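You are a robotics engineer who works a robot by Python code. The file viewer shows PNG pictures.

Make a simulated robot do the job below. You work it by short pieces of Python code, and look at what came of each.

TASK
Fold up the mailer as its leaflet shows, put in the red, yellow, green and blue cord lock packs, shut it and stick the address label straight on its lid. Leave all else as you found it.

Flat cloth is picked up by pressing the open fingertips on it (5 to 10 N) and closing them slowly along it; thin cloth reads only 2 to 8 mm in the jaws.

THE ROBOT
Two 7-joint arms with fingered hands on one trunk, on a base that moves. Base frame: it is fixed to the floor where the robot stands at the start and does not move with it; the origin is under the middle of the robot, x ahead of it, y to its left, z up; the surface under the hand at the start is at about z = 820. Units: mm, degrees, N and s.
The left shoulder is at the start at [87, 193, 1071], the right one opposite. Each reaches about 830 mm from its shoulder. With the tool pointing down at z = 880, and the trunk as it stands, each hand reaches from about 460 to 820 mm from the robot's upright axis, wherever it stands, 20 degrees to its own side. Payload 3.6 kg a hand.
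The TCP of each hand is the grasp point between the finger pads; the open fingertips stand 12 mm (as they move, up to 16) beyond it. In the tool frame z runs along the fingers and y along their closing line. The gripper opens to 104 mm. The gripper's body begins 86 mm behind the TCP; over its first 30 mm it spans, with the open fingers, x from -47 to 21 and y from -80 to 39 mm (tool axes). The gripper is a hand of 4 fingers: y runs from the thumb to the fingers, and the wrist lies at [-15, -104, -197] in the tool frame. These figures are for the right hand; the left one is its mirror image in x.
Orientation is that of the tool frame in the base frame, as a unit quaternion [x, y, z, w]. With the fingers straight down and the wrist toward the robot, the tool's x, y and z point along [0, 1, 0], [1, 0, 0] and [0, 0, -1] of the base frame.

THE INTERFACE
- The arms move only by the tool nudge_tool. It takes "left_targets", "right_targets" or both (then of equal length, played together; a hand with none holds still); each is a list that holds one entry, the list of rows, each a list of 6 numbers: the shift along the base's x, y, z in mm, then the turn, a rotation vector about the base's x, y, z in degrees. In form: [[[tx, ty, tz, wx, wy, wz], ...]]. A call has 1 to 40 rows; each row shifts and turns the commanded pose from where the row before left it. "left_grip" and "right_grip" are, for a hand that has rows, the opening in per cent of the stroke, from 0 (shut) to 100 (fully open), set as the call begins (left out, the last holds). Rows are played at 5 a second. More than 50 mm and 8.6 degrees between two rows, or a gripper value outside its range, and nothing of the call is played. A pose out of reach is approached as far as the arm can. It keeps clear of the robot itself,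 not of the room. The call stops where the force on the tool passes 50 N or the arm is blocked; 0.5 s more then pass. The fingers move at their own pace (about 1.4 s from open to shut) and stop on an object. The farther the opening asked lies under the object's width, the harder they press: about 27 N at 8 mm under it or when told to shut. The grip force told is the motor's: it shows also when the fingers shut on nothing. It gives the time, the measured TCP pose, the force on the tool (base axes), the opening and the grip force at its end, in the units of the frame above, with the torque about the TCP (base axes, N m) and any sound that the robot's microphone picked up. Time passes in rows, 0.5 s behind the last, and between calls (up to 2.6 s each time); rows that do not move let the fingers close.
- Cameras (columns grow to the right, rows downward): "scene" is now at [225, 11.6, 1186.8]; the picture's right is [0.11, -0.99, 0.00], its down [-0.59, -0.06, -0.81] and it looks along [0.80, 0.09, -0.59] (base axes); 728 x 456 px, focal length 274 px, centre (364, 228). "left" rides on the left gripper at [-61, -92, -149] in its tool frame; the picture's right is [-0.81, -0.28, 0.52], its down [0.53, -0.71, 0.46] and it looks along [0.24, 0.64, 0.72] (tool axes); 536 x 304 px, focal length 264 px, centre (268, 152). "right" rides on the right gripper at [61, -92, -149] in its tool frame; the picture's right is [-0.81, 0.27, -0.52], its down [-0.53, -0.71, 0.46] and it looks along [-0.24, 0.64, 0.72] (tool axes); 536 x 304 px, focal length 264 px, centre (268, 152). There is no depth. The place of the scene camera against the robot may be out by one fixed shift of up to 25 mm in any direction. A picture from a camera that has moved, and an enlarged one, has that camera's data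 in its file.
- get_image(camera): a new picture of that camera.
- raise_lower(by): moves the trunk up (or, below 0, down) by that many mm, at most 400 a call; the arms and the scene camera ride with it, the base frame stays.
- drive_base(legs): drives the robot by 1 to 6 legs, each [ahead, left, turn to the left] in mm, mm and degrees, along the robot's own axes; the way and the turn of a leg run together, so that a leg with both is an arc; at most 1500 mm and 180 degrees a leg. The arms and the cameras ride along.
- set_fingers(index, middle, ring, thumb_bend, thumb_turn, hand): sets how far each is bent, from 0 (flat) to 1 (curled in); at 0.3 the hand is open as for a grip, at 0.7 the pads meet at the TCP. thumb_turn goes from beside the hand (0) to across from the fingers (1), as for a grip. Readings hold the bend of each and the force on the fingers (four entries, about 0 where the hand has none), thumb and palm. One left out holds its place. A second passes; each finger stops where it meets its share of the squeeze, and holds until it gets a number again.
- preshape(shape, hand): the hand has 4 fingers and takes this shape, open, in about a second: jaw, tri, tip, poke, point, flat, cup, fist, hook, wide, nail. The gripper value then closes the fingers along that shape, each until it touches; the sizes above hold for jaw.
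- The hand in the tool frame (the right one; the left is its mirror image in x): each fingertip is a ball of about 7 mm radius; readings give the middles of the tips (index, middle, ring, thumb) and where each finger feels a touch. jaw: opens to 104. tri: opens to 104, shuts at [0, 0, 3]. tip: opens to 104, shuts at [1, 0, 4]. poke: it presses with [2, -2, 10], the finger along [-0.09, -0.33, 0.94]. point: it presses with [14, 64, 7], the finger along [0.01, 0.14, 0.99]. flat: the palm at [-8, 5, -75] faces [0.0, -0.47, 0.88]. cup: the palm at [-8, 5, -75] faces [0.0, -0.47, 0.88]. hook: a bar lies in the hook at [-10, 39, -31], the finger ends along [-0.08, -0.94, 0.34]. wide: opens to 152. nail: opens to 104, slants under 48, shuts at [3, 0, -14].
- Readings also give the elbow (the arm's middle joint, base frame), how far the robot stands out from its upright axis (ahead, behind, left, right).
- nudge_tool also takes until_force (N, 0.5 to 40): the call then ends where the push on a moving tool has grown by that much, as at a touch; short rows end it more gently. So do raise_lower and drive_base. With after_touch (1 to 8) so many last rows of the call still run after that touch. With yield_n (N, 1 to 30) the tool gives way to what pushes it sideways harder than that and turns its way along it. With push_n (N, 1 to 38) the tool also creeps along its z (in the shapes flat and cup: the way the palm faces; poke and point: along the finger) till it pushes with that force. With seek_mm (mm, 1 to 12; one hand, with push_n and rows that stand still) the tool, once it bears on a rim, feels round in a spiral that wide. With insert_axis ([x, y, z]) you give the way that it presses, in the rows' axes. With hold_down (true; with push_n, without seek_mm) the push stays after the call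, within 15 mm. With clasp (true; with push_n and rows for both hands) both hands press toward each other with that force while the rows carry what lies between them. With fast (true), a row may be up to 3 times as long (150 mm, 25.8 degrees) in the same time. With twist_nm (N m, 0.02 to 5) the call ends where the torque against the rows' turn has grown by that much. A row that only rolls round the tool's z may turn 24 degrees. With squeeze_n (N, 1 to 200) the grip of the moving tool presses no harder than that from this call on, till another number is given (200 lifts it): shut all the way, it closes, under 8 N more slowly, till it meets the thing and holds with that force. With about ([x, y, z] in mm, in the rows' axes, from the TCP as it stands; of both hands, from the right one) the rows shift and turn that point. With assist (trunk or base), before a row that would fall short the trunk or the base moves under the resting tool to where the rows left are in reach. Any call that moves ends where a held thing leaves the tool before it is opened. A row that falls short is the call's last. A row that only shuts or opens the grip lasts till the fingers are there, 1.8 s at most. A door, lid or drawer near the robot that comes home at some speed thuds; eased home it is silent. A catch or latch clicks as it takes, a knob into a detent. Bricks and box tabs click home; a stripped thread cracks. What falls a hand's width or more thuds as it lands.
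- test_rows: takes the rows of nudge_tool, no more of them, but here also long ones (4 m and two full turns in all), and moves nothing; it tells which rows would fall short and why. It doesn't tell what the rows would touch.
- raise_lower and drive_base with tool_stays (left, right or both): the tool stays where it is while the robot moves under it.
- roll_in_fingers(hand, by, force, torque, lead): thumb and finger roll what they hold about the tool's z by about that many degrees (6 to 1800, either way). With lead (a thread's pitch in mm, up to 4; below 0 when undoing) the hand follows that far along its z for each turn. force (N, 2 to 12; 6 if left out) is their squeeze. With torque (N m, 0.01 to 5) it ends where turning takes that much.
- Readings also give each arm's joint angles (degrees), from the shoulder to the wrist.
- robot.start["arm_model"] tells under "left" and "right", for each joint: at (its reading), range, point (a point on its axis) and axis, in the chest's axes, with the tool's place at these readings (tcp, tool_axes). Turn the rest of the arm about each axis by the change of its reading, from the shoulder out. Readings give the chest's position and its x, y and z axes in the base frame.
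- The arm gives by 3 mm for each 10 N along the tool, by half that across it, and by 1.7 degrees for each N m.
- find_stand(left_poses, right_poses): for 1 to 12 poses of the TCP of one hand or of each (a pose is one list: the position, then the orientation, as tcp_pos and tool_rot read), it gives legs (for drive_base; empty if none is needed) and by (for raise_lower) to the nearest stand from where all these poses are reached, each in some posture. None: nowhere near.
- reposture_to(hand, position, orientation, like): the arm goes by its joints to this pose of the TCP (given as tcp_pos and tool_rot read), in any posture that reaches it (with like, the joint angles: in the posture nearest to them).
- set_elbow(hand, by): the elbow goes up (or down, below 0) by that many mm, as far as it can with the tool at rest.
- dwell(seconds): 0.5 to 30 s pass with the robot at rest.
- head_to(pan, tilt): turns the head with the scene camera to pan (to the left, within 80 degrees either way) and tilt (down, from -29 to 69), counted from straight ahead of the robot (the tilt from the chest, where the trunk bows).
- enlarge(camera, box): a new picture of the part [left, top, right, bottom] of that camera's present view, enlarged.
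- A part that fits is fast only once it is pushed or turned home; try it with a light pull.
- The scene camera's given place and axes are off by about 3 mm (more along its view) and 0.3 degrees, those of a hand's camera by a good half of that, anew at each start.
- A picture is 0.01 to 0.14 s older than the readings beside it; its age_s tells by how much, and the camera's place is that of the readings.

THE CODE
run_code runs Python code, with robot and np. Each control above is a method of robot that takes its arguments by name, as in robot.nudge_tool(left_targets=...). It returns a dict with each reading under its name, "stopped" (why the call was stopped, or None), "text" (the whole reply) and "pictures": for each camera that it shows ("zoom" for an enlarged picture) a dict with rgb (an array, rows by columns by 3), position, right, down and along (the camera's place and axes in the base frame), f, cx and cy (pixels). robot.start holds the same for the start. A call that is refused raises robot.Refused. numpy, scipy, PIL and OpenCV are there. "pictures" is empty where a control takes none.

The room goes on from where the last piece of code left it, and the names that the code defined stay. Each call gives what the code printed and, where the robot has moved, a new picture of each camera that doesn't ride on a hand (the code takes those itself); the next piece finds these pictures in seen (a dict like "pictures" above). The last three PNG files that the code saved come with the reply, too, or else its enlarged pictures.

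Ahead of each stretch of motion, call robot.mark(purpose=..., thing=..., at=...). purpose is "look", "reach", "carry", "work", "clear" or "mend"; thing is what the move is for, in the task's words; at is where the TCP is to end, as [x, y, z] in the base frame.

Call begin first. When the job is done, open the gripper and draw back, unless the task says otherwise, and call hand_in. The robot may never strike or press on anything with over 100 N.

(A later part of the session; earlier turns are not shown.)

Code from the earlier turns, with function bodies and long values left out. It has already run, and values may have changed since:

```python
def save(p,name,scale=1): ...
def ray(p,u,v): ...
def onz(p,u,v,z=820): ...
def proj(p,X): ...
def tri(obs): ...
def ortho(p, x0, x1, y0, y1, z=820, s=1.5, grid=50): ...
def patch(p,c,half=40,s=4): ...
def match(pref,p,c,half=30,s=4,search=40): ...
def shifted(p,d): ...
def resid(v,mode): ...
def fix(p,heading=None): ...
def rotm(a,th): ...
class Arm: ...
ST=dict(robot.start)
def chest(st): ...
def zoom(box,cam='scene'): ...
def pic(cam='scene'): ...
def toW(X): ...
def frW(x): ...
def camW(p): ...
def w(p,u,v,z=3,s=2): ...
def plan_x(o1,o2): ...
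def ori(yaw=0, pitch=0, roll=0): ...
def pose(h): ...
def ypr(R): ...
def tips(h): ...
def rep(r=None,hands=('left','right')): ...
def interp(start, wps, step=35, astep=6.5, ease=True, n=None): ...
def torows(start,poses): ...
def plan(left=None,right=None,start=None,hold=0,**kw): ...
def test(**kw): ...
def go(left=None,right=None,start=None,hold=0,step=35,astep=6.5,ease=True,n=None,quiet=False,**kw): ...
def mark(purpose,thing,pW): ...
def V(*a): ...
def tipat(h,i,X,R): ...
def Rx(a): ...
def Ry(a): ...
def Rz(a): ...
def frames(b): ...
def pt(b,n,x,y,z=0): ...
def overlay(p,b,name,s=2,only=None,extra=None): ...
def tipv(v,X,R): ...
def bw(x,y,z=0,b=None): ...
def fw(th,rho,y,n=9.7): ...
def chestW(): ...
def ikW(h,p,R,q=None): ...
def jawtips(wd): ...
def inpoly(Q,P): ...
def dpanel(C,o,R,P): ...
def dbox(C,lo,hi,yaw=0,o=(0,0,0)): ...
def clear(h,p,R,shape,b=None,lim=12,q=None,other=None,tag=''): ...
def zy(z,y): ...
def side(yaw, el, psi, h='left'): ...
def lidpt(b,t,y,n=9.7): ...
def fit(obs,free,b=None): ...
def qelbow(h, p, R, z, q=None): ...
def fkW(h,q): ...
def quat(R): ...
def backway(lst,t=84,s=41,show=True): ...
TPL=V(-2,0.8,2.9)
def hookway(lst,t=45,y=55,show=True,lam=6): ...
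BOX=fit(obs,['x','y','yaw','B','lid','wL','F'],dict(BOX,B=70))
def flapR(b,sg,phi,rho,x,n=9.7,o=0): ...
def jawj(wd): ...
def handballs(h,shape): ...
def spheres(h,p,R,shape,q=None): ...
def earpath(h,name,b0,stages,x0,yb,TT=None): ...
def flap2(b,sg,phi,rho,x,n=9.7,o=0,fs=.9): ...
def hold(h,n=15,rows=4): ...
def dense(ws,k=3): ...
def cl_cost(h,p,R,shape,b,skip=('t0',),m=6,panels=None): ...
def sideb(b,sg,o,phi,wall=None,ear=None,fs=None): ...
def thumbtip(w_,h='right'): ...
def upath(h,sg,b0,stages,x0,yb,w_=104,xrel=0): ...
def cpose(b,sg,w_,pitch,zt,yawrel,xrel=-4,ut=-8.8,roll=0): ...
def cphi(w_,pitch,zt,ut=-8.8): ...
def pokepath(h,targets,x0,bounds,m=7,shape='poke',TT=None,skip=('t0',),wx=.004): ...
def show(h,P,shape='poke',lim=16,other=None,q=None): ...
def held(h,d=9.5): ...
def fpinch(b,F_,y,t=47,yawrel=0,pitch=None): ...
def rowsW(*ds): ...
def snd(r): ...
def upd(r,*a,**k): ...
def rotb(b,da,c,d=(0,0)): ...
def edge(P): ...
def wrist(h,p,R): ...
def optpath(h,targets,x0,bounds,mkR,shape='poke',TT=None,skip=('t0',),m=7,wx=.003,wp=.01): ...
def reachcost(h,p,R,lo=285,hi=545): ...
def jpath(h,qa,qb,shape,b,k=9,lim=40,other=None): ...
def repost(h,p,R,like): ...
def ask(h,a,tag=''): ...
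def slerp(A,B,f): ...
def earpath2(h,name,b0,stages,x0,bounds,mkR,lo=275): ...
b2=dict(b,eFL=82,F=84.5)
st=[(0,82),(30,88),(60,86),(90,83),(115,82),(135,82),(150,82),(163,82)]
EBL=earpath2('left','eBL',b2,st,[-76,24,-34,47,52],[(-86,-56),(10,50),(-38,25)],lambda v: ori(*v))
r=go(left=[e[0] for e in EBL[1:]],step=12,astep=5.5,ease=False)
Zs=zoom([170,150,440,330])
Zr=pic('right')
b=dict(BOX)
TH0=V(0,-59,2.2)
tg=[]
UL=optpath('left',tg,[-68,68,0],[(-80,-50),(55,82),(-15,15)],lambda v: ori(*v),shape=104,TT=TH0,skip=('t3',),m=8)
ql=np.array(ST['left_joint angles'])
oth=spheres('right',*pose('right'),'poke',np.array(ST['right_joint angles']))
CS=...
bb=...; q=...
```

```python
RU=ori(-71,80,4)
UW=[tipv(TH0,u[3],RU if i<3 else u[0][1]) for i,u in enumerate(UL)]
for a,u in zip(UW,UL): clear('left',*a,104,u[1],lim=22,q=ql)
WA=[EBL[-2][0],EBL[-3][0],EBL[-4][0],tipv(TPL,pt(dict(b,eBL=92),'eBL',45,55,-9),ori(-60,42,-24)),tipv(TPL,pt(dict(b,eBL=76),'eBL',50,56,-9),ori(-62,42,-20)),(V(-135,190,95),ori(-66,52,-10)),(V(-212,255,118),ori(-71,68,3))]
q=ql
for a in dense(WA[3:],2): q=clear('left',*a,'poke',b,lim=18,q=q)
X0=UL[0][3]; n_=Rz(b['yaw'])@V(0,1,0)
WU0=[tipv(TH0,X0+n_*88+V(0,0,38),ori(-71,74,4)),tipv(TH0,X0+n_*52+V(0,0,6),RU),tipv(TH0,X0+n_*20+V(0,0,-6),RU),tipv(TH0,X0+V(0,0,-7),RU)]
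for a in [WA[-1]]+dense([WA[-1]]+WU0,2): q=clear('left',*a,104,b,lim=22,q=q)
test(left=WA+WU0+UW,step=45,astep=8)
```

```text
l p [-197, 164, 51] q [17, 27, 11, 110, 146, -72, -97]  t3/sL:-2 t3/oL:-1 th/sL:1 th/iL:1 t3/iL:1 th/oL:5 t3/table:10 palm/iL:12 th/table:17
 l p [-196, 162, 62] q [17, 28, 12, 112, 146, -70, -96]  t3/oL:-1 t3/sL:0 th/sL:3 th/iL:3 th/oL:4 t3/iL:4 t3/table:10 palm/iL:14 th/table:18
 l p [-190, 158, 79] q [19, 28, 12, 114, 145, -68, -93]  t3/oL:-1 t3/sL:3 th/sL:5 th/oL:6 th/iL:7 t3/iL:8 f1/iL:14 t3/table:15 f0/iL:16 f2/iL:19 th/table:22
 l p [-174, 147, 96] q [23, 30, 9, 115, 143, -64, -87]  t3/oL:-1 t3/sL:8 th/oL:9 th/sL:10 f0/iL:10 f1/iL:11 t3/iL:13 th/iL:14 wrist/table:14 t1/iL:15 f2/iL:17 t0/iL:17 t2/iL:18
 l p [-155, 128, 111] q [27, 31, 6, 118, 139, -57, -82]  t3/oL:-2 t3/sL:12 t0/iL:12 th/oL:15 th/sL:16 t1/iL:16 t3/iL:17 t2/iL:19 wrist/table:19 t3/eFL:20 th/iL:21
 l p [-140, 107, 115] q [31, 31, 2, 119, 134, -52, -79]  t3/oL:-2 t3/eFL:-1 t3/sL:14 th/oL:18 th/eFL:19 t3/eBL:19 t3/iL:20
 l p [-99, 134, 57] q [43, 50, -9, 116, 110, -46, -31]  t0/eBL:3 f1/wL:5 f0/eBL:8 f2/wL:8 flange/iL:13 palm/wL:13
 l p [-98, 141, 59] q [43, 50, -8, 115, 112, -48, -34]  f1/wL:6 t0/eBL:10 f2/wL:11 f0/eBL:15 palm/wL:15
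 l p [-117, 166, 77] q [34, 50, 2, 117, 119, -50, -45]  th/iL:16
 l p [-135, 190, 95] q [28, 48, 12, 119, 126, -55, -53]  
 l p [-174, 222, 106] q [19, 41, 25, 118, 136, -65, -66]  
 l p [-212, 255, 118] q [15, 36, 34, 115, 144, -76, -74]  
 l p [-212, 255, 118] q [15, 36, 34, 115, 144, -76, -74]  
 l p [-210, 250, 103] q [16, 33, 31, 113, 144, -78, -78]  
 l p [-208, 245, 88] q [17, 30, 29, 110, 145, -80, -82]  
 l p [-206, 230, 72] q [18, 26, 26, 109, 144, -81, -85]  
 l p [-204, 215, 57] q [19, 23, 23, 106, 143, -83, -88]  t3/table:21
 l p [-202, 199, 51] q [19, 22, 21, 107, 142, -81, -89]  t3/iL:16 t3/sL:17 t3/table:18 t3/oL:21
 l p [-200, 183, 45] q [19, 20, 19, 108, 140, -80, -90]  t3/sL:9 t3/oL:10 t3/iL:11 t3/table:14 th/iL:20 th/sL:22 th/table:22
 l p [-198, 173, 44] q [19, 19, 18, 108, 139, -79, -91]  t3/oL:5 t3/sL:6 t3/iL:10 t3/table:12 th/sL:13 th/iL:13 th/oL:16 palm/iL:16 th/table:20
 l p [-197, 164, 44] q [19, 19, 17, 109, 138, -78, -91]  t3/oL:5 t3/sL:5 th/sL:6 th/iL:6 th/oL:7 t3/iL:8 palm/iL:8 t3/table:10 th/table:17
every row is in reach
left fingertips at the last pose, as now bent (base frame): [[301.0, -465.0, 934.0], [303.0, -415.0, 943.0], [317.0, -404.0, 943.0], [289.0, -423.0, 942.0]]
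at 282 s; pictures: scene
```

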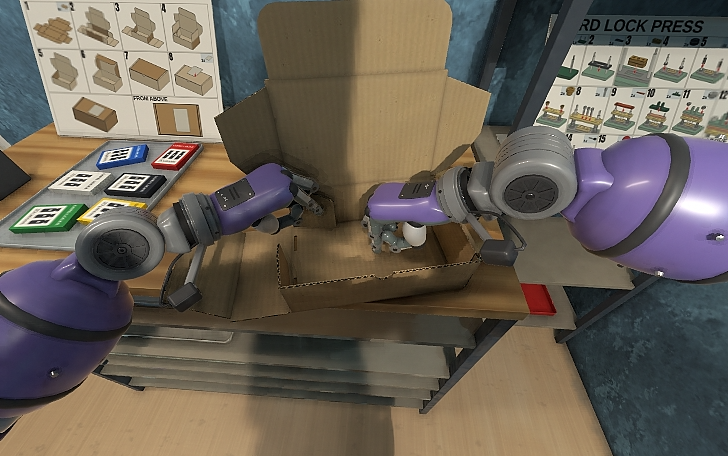

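```python
UW[3]=tipv(TH0,UL[3][3],ori(-69,77,3)); UW[4]=tipv(TH0,UL[4][3],ori(-69,74,2)); UW[5]=tipv(TH0,UL[5][3],ori(-69,73,1))
for a,u in list(zip(UW,UL))[3:]: clear('left',*a,104,u[1],lim=30,q=ql)
mark('reach','mailer left side wall',WU0[-1][0])
r=go(left=WA,step=24,astep=7,quiet=True)
r=upd(robot.preshape(shape='jaw',hand='left'))
r=go(left=WU0,step=22,start={'left':WA[-1]})
Zs=zoom([150,150,440,340]); overlay(Zs,b,'a.png',extra=tips('left'))
Zl=pic('left'); overlay(Zl,b,'c.png',extra=tips('left'))
```

```text
l p [-174, 145, 96] q [21, 30, 10, 119, 141, -60, -88]  t3/oL:-1 t3/sL:7 th/oL:9 th/sL:9 f0/iL:10 f1/iL:11 th/iL:13 t3/iL:13 f2/iL:16 t1/iL:17 t2/iL:18 t0/iL:19 wrist/table:28
 l p [-154, 126, 110] q [26, 32, 6, 121, 136, -54, -81]  t3/oL:-2 t0/iL:10 t3/sL:12 th/oL:14 t1/iL:14 th/sL:15 t3/iL:17 t2/iL:18 th/iL:20 f0/iL:20 t3/eFL:21 f1/iL:24
 l p [-139, 106, 114] q [30, 32, 2, 120, 132, -50, -78]  t3/oL:-2 t3/eFL:-1 t3/sL:14 th/eFL:18 th/oL:18 t3/eBL:19 t3/iL:20 th/sL:22 th/iL:28 wrist/table:29
t 288.9 stopped: None {'right_still pressing with': 18, 'right_touch': [[5.0, 6.7, 11.5], None, None, None], "left joints allow a turn about the tool's z of": [120.0, -90.0]}
  left p [-198.5  161.9   42.9] ypr [-71.   79.9   4.1] F [-0.4 -0.3  0.2] w 96.0 ff [0.0, 0.0, 0.0, 0.1, 0.0, 0.0] q [20, 16, 19, 109, 135, -81, -88]
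     tips [[-203.3, 146.4, 98.4], [-187.9, 151.0, 100.4], [-173.6, 159.0, 103.9], [-197.2, 171.5, -15.7]]
at 290 s; pictures: scene, a.png, c.png
```

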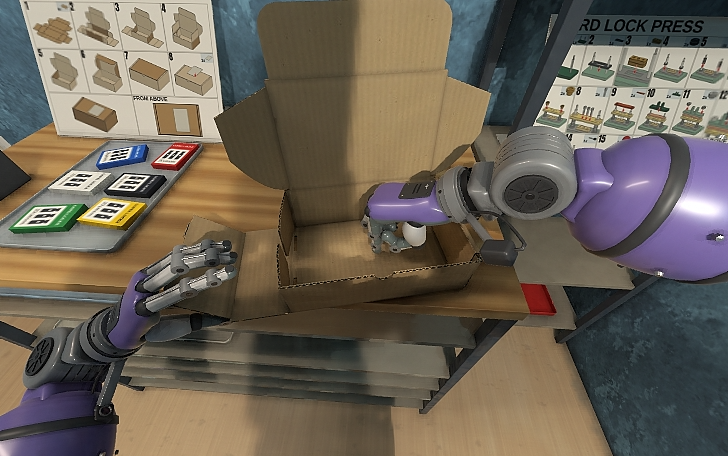

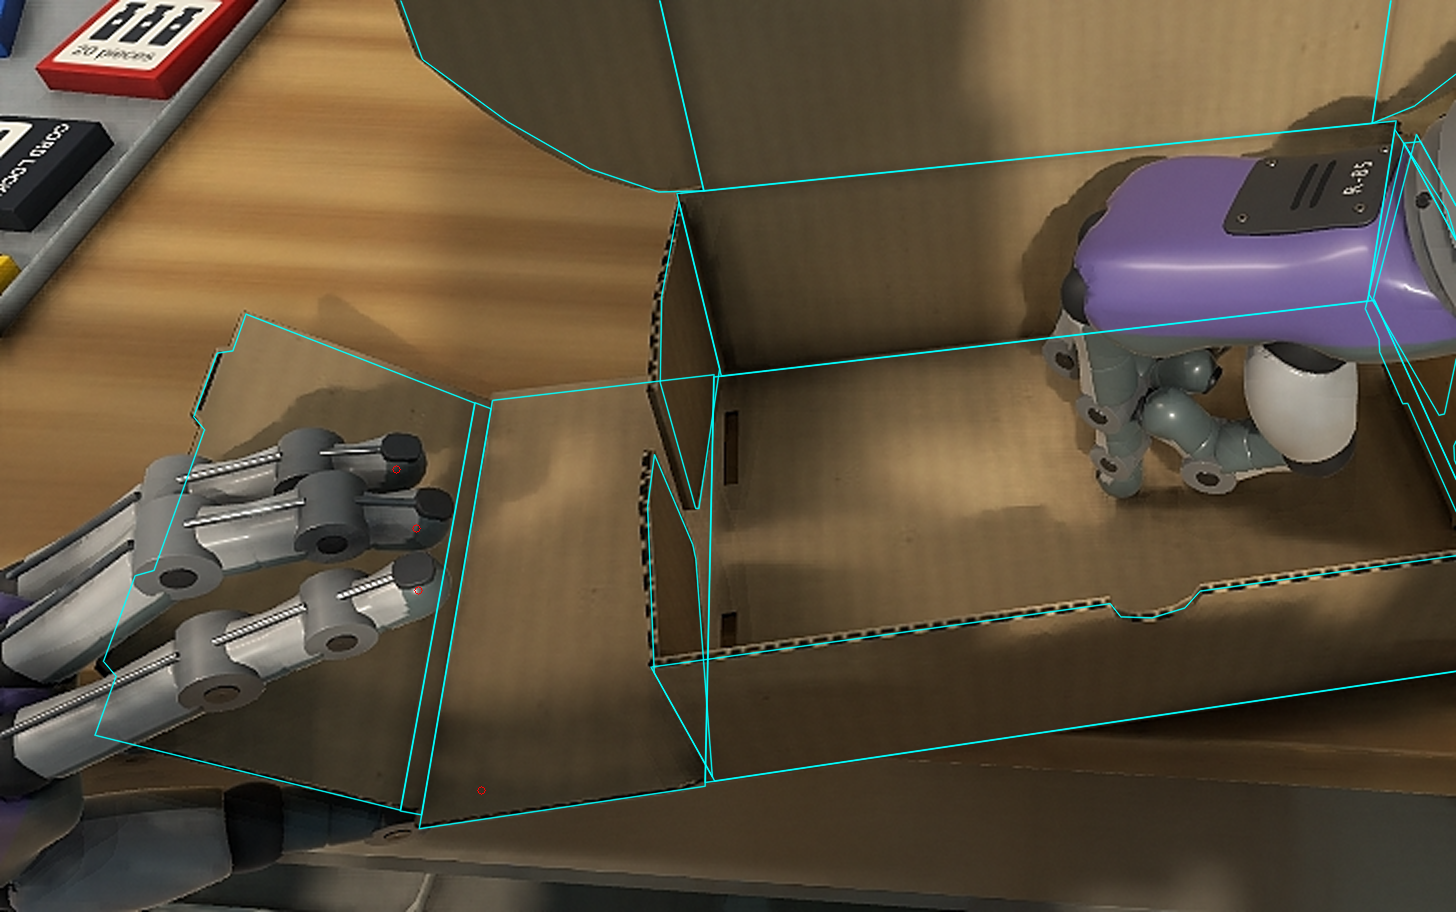

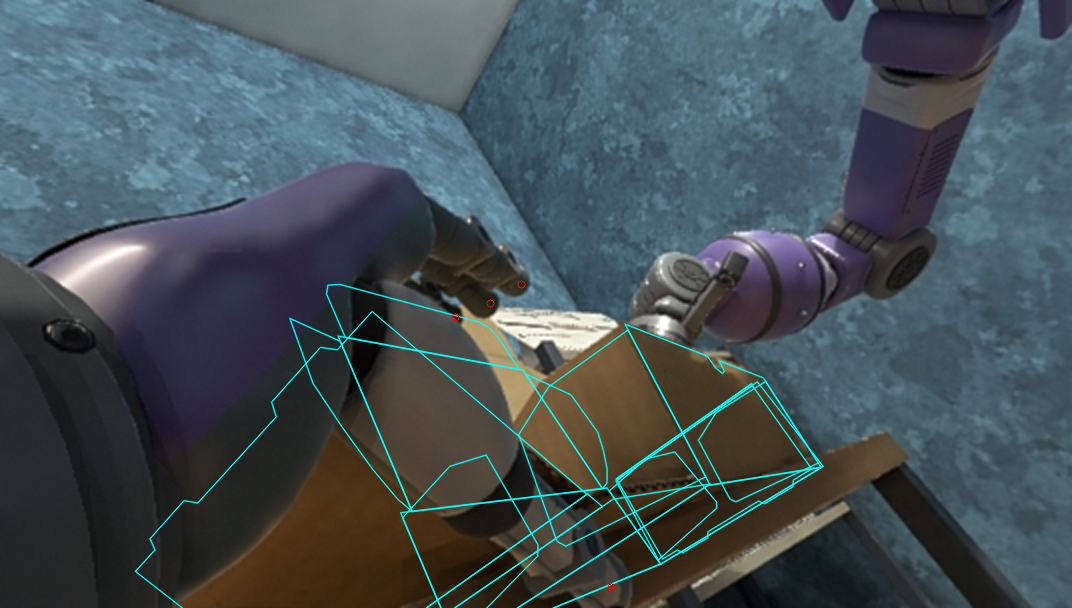

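```python
mark('work','mailer left side wall',UW[-1][0])
endU=cpose(b,1,104,73,56,78,-14,-7)
r=go(left=[UW[0],UW[1],UW[2],UW[3],UW[4],endU],step=9,astep=5,ease=False); print(r.get('left_touch')); rep(None,['right'])
bb=sideb(b,1,90,46,ear=90)
Zs=zoom([150,130,440,320]); overlay(Zs,bb,'a.png',extra=tips('left'))
Zl=pic('left'); overlay(Zl,bb,'c.png',extra=tips('left'),only=['base','oL','sL','iL','F'])
Zr=pic('right'); overlay(Zr,bb,'b.png',extra=tips('left'))
```

```text
t 293.7 stopped: None {'left_touch': [None, None, None, [-2.2, -57.2, 5.7]], 'right_still pressing with': 18, 'right_touch': [[4.4, 8.3, 11.2], None, None, None], "left joints allow a turn about the tool's z of": [150.0, -40.0]}
  left p [-133.8  107.4  114.1] ypr [-69.6  72.5  -0.2] F [-5.7  7.1  0.5] w 94.0 ff [0.0, 0.1, 0.0, 0.0, 6.9, 0.0] q [32, 22, 8, 119, 122, -59, -68]
     tips [[-131.9, 86.5, 168.0], [-116.5, 91.4, 168.7], [-102.1, 99.5, 171.3], [-141.0, 123.5, 56.4]]
[None, None, None, [-2.2, -57.2, 5.7]]
  right p [-102.   -19.3   11.7] ypr [65.7 11.8 -0.3] F [ 0.3 -3.6 18.1] w 0.0 ff [17.9, 0.0, 0.0, 0.1, 0.0, 0.1] q [102, 52, -77, 121, 76, -44, 0]
     tips [[-102.0, -14.2, 9.0], [-99.8, -35.5, 57.4], [-86.9, -45.5, 65.7], [-111.9, -27.1, 51.8]]
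at 296 s; pictures: scene, a.png, c.png, b.png
```

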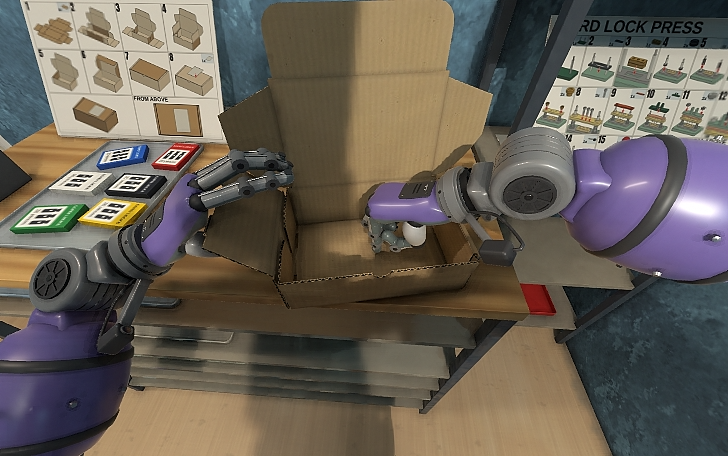

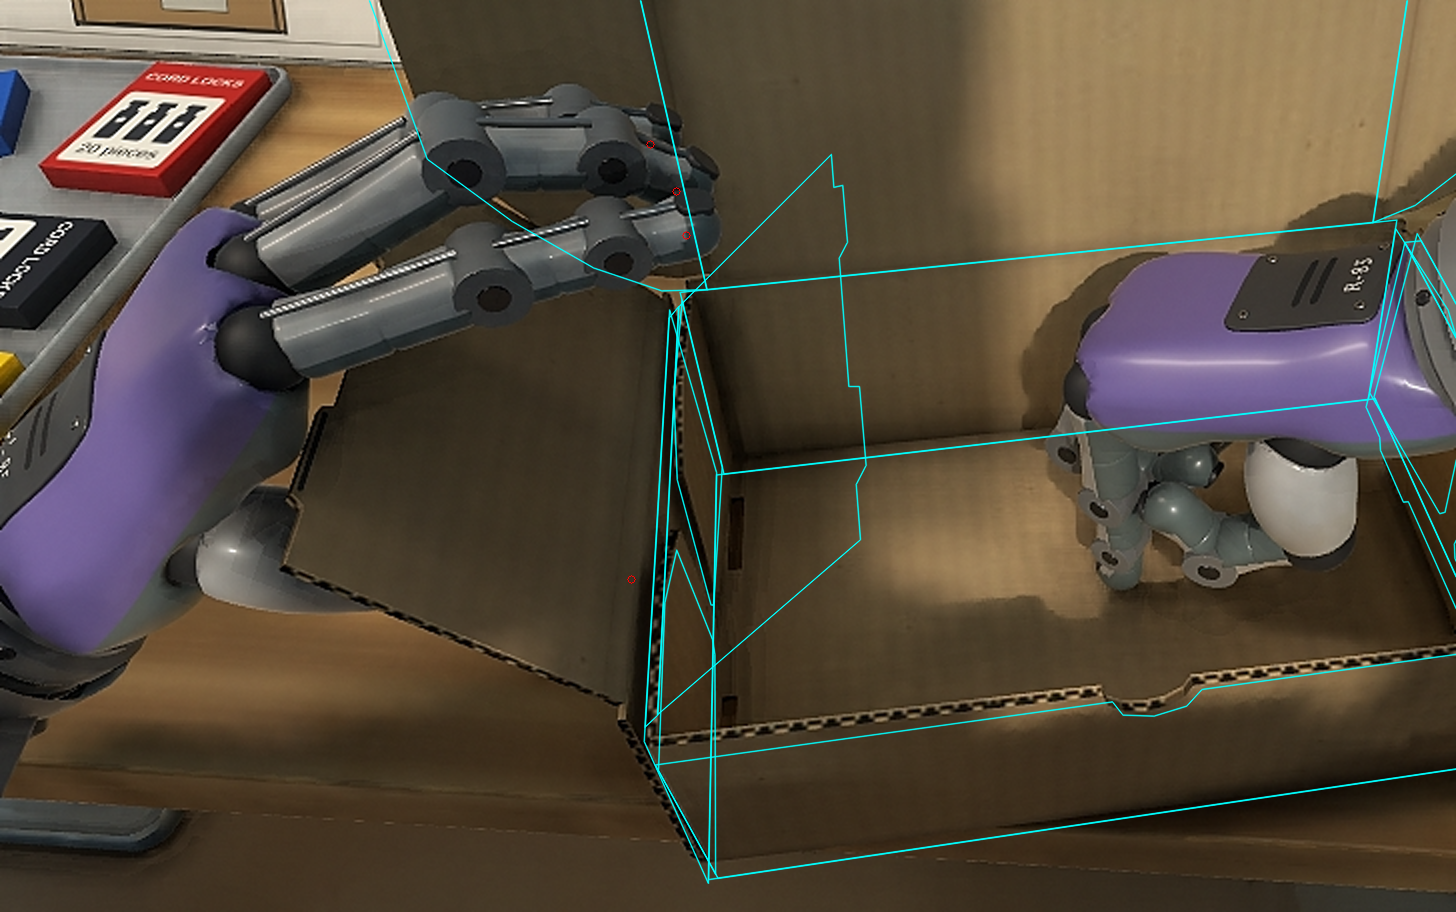

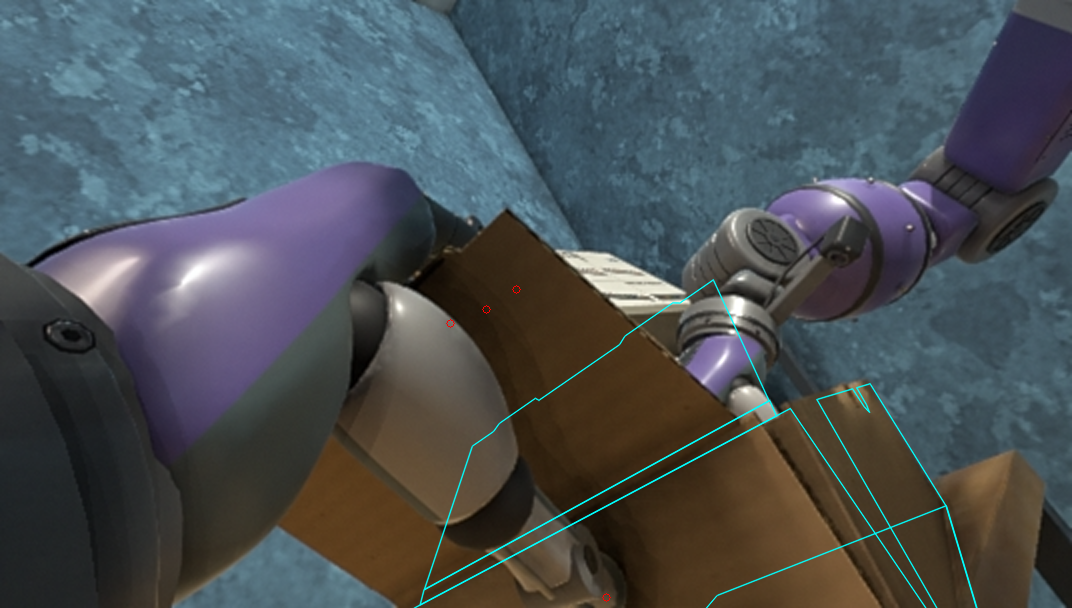

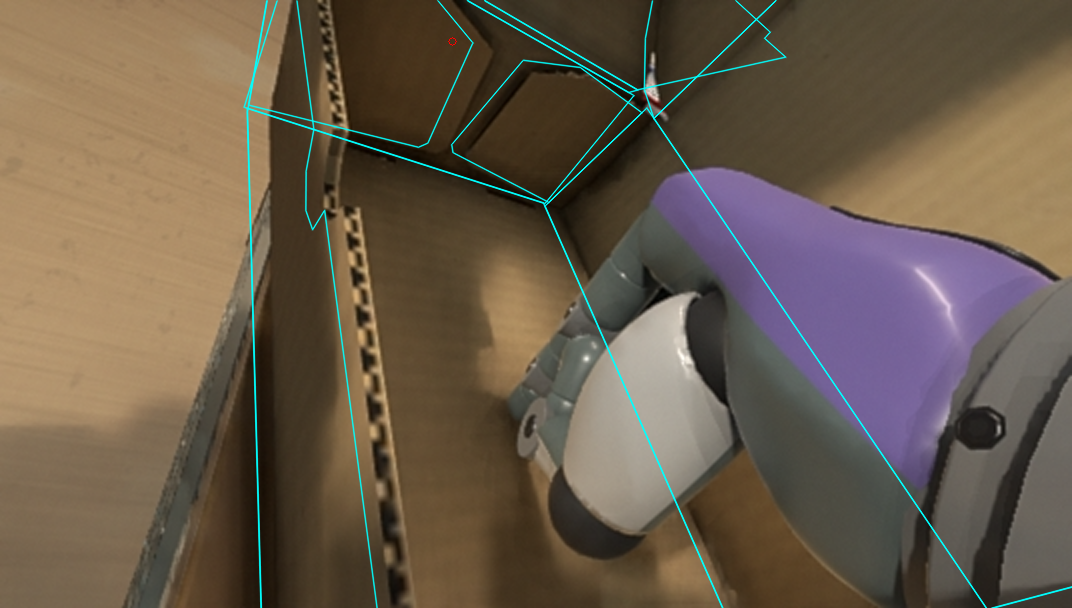

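```python
Zq=zoom([190,70,330,260]); save(Zq,'a.png',2)
obs=[(Zs,285,570,'iL',-70.7,73.8),(Zs,622,706,'iL',-73.3,0),(Zs,622,722,'oL',-77.4,75.8),(Zs,650,742,'F',-75.2,118.6),(Zs,700,862,'base',-76.3,121),(Zs,737,498,'base',56,114.8),(Zs,735,570,'base',24.7,114.8),(Zs,730,697,'base',-24.7,114.8),(Zs,1100,690,'F',-75.2,14),(Zl,504,209,'iL',-70.7,73.8),(Zl,768,425,'oL',-77.4,75.8)]
b1=fit(obs,['x','y','yaw','F','oL','sL'],dict(bb,sL=-40,iL=-5))
print(pt(b1,'iL',70.7,73.8),pt(b1,'iL',73.3,0))
overlay(Zq,b1,'b.png')
```

```text
{'x': -106.0, 'y': -5.3, 'yaw': 7.4, 'F': 84.4, 'oL': 87.2, 'sL': -34.7} res mm [0.2, 4.9, 0.3, 0.3, 1.5, 1.5, 1.0, 0.9, 2.4, 2.8, 1.5]
[-59.  180.6 136. ] [-50.  131.6  81.6]
at 298 s; pictures: a.png, b.png
```

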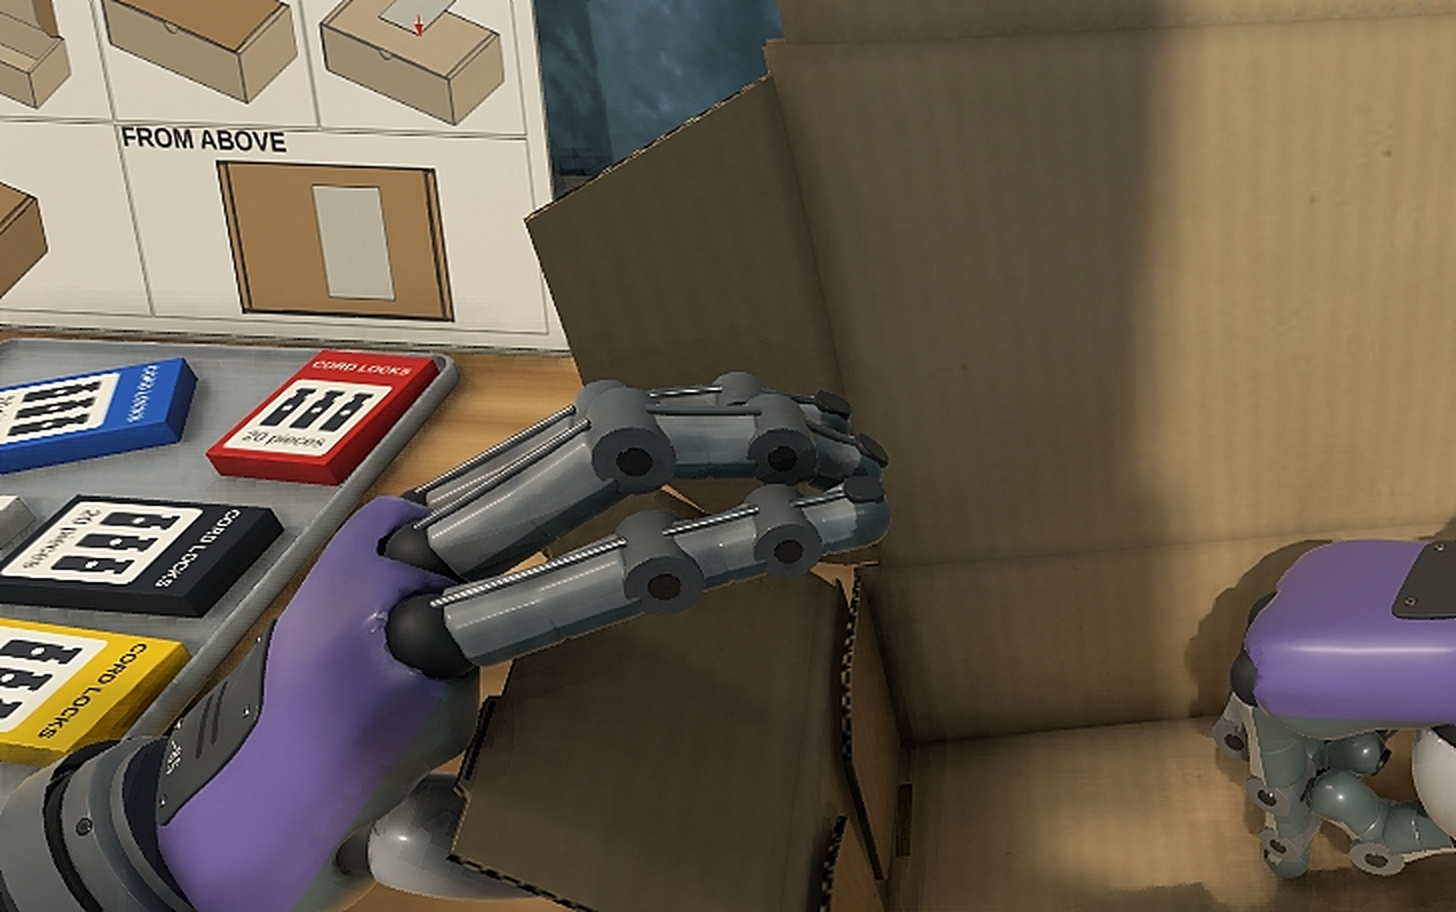

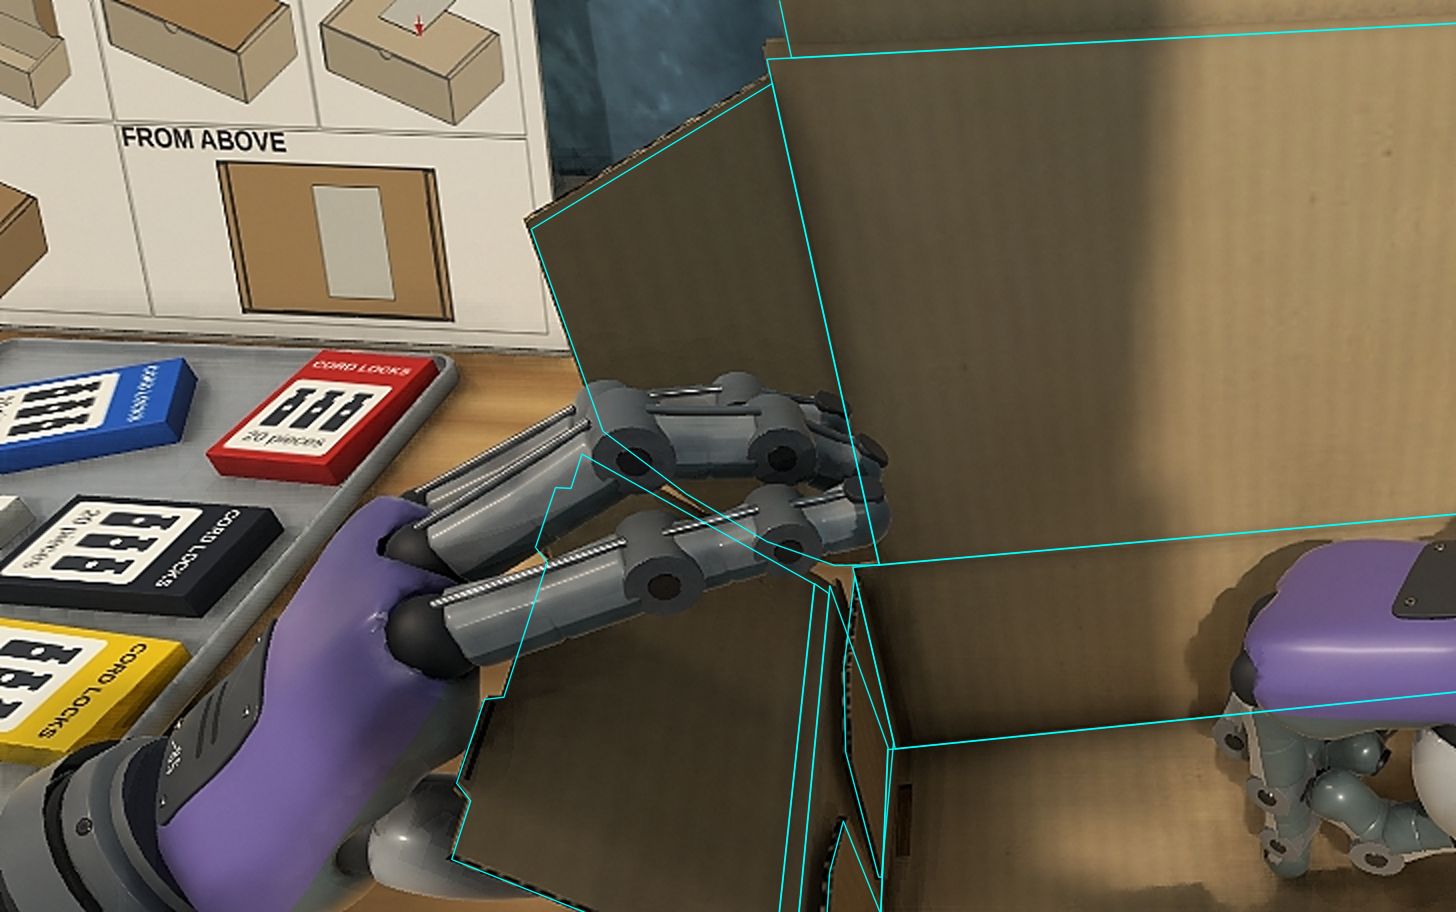

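```python
BOX.update(x=b1['x'],y=b1['y'],yaw=b1['yaw'],F=84.4); b=dict(BOX)
BK=[]
for o,phi,t,x,pi_ in((76,-15,60,-12,73),(63,10,66,-6,72),(50,25,71,0,70)):
    bb=sideb(b,1,o,phi,ear=86,fs=.9); a=tipv(TH0,pt(bb,'oL',x,t,-8.8),ori(-73,pi_,0)); BK.append(a); clear('left',*a,104,bb,lim=25,q=np.array(ST['left_joint angles']),tag=str(np.round(pt(bb,'iL',70.7,73.8))))
print(pt(b,'wL',66,65.5),pt(b,'wL',42,50))
```

```text
[-59. 180. 145.] l p [-132, 122, 115] q [35, 23, 9, 115, 126, -64, -69]  t3/oL:-2 t3/sL:9 t3/eFL:10 palm/iL:12 t3/iL:14 th/oL:16 th/sL:16 th/iL:16 f0/iL:16 f1/iL:20 t3/eBL:22 f2/iL:22 wrist/table:22
[-59. 181. 145.] l p [-128, 136, 113] q [35, 25, 10, 113, 127, -65, -69]  t3/oL:-2 t3/sL:5 t3/iL:10 th/oL:13 th/sL:13 th/iL:13 f0/iL:18 f1/iL:21 f2/iL:21 palm/iL:22 wrist/table:24
[-61. 193. 136.] l p [-123, 150, 106] q [36, 26, 11, 111, 127, -67, -69]  t3/oL:-1 t3/sL:1 t3/iL:7 th/sL:12 th/iL:12 th/oL:13 f2/iL:23 f0/iL:23 f1/iL:24 palm/iL:24 wrist/table:25
[-61.4 171.1 144.9] [-56.  157.7 120.2]
at 298 s; pictures: none, as the robot has not moved
```

```python
mark('mend','mailer left side wall',BK[-1][0])
r=go(left=BK,step=8,astep=5,ease=False); print(r.get('left_touch')); rep(None,['right'])
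bb=sideb(b,1,50,25,ear=86)
Zs=zoom([150,100,440,320]); overlay(Zs,bb,'a.png',extra=tips('left'))
Zl=pic('left'); overlay(Zl,bb,'c.png',extra=tips('left'),only=['base','oL','sL','iL','F'])
Zr=pic('right'); overlay(Zr,bb,'b.png',extra=tips('left'))
```

```text
t 299.5 stopped: None {'right_still pressing with': 18, 'right_touch': [[3.4, 7.8, 11.1], None, None, None], "left joints allow a turn about the tool's z of": [140.0, -50.0]}
  left p [-124.7  148.2  105.6] ypr [-72.6  70.8   0.4] F [ 0.3 -0.5 -1.4] w 95.6 ff [0.0, 0.0, 0.1, 0.0, 0.2, 0.0] q [36, 26, 11, 111, 127, -67, -70]
     tips [[-123.9, 125.5, 158.8], [-108.2, 129.6, 159.6], [-93.5, 136.9, 162.5], [-129.8, 165.0, 51.2]]
None
  right p [-101.7  -19.3   11.6] ypr [65.7 11.9 -0.2] F [ 1.7 -2.3 17.4] w 0.0 ff [17.9, 0.0, 0.1, 0.0, 0.1, 0.0] q [102, 52, -77, 121, 76, -44, 0]
     tips [[-102.0, -14.7, 8.4], [-99.4, -35.6, 57.2], [-86.5, -45.6, 65.5], [-111.6, -27.1, 51.7]]
at 300 s; pictures: scene, a.png, c.png, b.png
```

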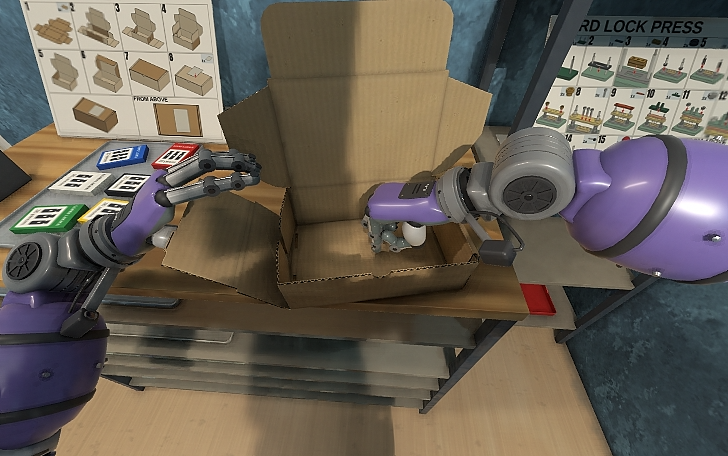

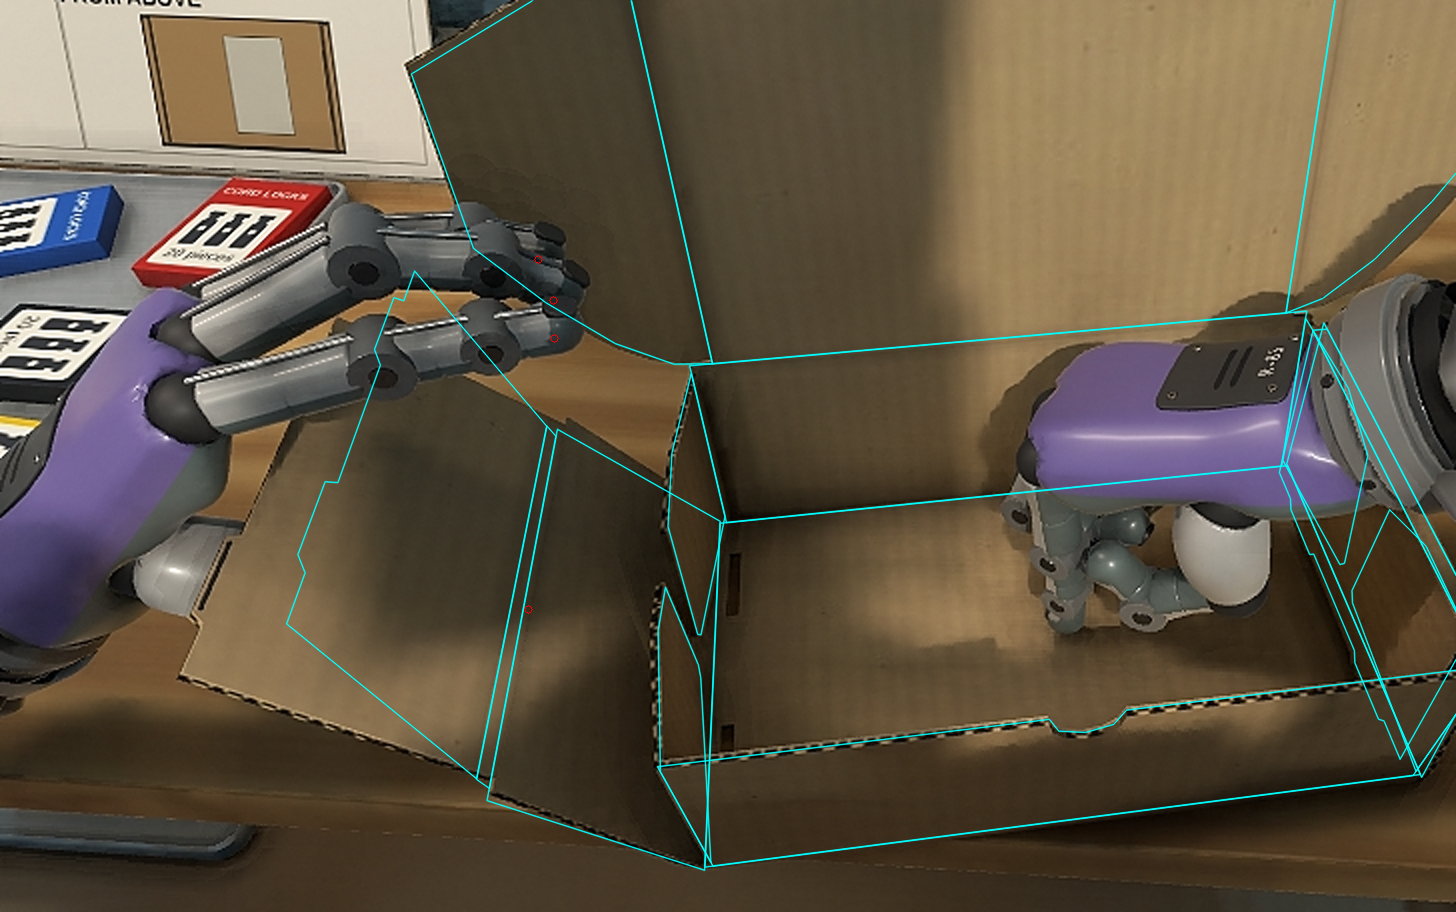

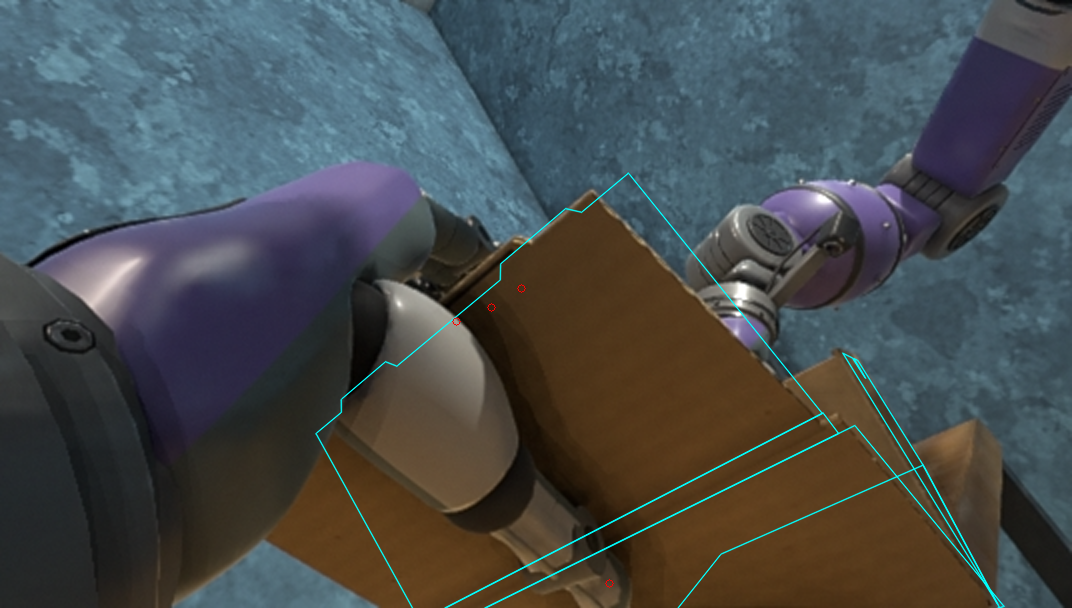

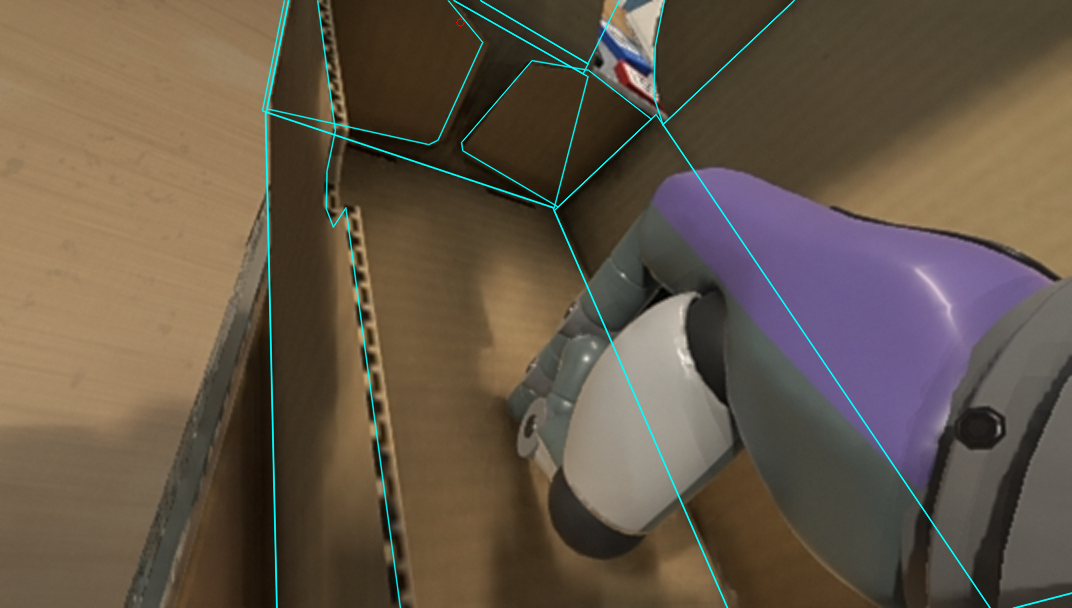

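```python
b1=fit([(Zs,181,677,'iL',-70.7,73.8),(Zs,490,793,'oL',-77.4,75.8),(Zs,568,419,'oL',77.4,75.8),(Zl,592,190,'iL',-70.7,73.8),(Zl,838,432,'oL',-77.4,75.8),(Zs,405,66,'wL',119,65.5),(Zs,476,255,'wL',66,65.5)],['oL','sL','wL'],dict(b,oL=50,sL=0,iL=0))
BOX.update(oL=47,sL=-2,iL=0); b=dict(BOX)
ql=np.array(ST['left_joint angles']); p0,R0=pose('left')
RDIP=V(28.4,57,-19.4)
tg=[]
for wl,ld in((26,1),(8,-1),(-13,-4)):
    bb=dict(b,wL=wl,lid=ld); tg.append((pt(bb,'wL',84,46,10.5),bb))
WG=optpath('left',tg,[-76,26,15],[(-88,-60),(15,45),(0,45)],lambda v: side(*v,'left'),shape=100,TT=RDIP,skip=('t3',),m=9)
show('left',WG,shape=100,q=ql,lim=28)
for a in WG: print('thumb',np.round(Rz(-b['yaw'])@(a[0][0]+a[0][1]@TH0-bw(0,0))))
```

```text
{'oL': 53.4, 'sL': -7.6, 'wL': 26.5} res mm [1.7, 2.1, 2.0, 3.7, 5.8, 3.7, 2.2]
[-79.  45.   0.][-57. 149. 163.] l p [-90, 170, 109] q [55, 43, -2, 104, 119, -74, -56]  f2/wL:-3 th/iL:3 t2/wL:5 t3/iL:9 f1/wL:13 t1/wL:22 t3/sL:25
[-74.  45.   0.][-43. 159. 161.] l p [-77, 177, 107] q [54, 43, -1, 105, 116, -70, -54]  t2/wL:2 f2/wL:3 th/iL:7 t3/iL:14 t1/wL:18 f1/wL:19 t2/lid:27
[-88.  26.   0.][-22. 164. 158.] l p [-51, 171, 98] q [63, 31, -4, 78, 131, -87, -73]  t2/wL:0 arm/table:1 f2/wL:3 arm/tray:7 t3/oL:11 t3/sL:11 t3/iL:12 t1/wL:16 th/iL:17 wrist/tray:18 f1/wL:19 t2/lid:23 th/sL:25 t1/lid:26 palm/iL:27 th/oL:28
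thumb [ 36. 212.  66.]
thumb [ 47. 216.  64.]
thumb [ 80. 192.  44.]
at 300 s; pictures: none, as the robot has not moved
```

```python
BOX.update(oL=53,sL=-7,iL=0); b=dict(BOX)
bb=dict(b,wL=-13,lid=-4)
for h_,cand in((88,(-70,30,20)),(88,(-66,30,30)),(88,(-62,28,35)),(95,(-66,32,25)),(80,(-60,26,40))):
    a=tipv(RDIP,pt(bb,'wL',h_,44,9.5),side(*cand,'left')); clear('left',*a,100,bb,lim=40,q=ql,tag=str(cand)+str(np.round(Rz(-b['yaw'])@(a[0]+a[1]@TH0-bw(0,0)))))
```

```text
(-70, 30, 20)[ 35. 171.  65.] l p [-66, 151, 114] q [41, 38, 3, 114, 112, -47, -40]  th/iL:-11 t3/sL:-7 t3/iL:-7 t2/wL:-6 t3/oL:-2 f2/wL:1 t1/wL:6 th/sL:12 t1/lid:14 f1/wL:14 th/oL:17 t0/wL:20 t0/lid:21 t2/lid:22 palm/iL:25 flange/iL:27 f0/wL:28 f1/lid:30 f0/lid:34 f2/lid:36 t3/eBL:39
(-66, 30, 30)[ 20. 155.  76.] l p [-69, 142, 121] q [36, 45, -1, 124, 97, -30, -16]  t2/wL:-7 th/iL:-5 f2/wL:1 t1/wL:3 t3/iL:9 t1/lid:12 t3/oL:12 t3/sL:12 f1/wL:12 th/sL:13 t0/lid:15 t0/wL:15 th/oL:18 flange/iL:18 t2/lid:22 t3/eBL:23 palm/iL:23 f0/wL:24 f1/lid:28 f0/lid:29 cam/iL:35 f2/lid:37 t3/eFL:37
(-62, 28, 35)[ 16. 140.  82.] l p [-69, 134, 126] q [34, 46, -4, 130, 74, -22, 10]  t2/wL:-7 t1/wL:0 f2/wL:1 flange/iL:5 th/iL:7 t1/lid:10 f1/wL:10 t0/lid:11 t0/wL:11 t3/eBL:13 palm/iL:18 th/sL:20 f0/wL:21 t2/lid:23 th/oL:23 t3/sL:23 t3/iL:23 t3/oL:24 f1/lid:26 f0/lid:26 t3/eFL:29 th/eBL:33 cam/iL:33 f2/lid:37 th/eFL:38
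(-66, 32, 25)[ 28. 164.  78.] l p [-66, 147, 125] q [39, 44, 0, 122, 101, -35, -23]  th/iL:-7 t2/wL:-7 f2/wL:1 t1/wL:3 t3/iL:4 t3/sL:8 t3/oL:10 t1/lid:12 f1/wL:12 t0/lid:16 t0/wL:16 th/sL:18 t2/lid:23 th/oL:23 flange/iL:25 f0/wL:25 f1/lid:28 f0/lid:30 t3/eBL:31 palm/iL:32 f2/lid:36
(-60, 26, 40)[ 11. 129.  81.] l p [-70, 128, 122] q [32, 37, -1, 133, 61, -28, 21]  flange/iL:-10 t2/wL:-7 t1/wL:-2 f2/wL:1 t3/eBL:6 t0/wL:8 t1/lid:9 t0/lid:9 palm/iL:9 f1/wL:9 th/iL:12 f0/wL:19 t3/eFL:22 t2/lid:23 f0/lid:24 th/eBL:25 th/sL:25 cam/iL:25 f1/lid:26 th/oL:26 th/eFL:28 t3/oL:30 t3/sL:30 t3/iL:30 wrist/iL:31 f2/lid:37 f2/iL:38
at 300 s; pictures: none, as the robot has not moved
```

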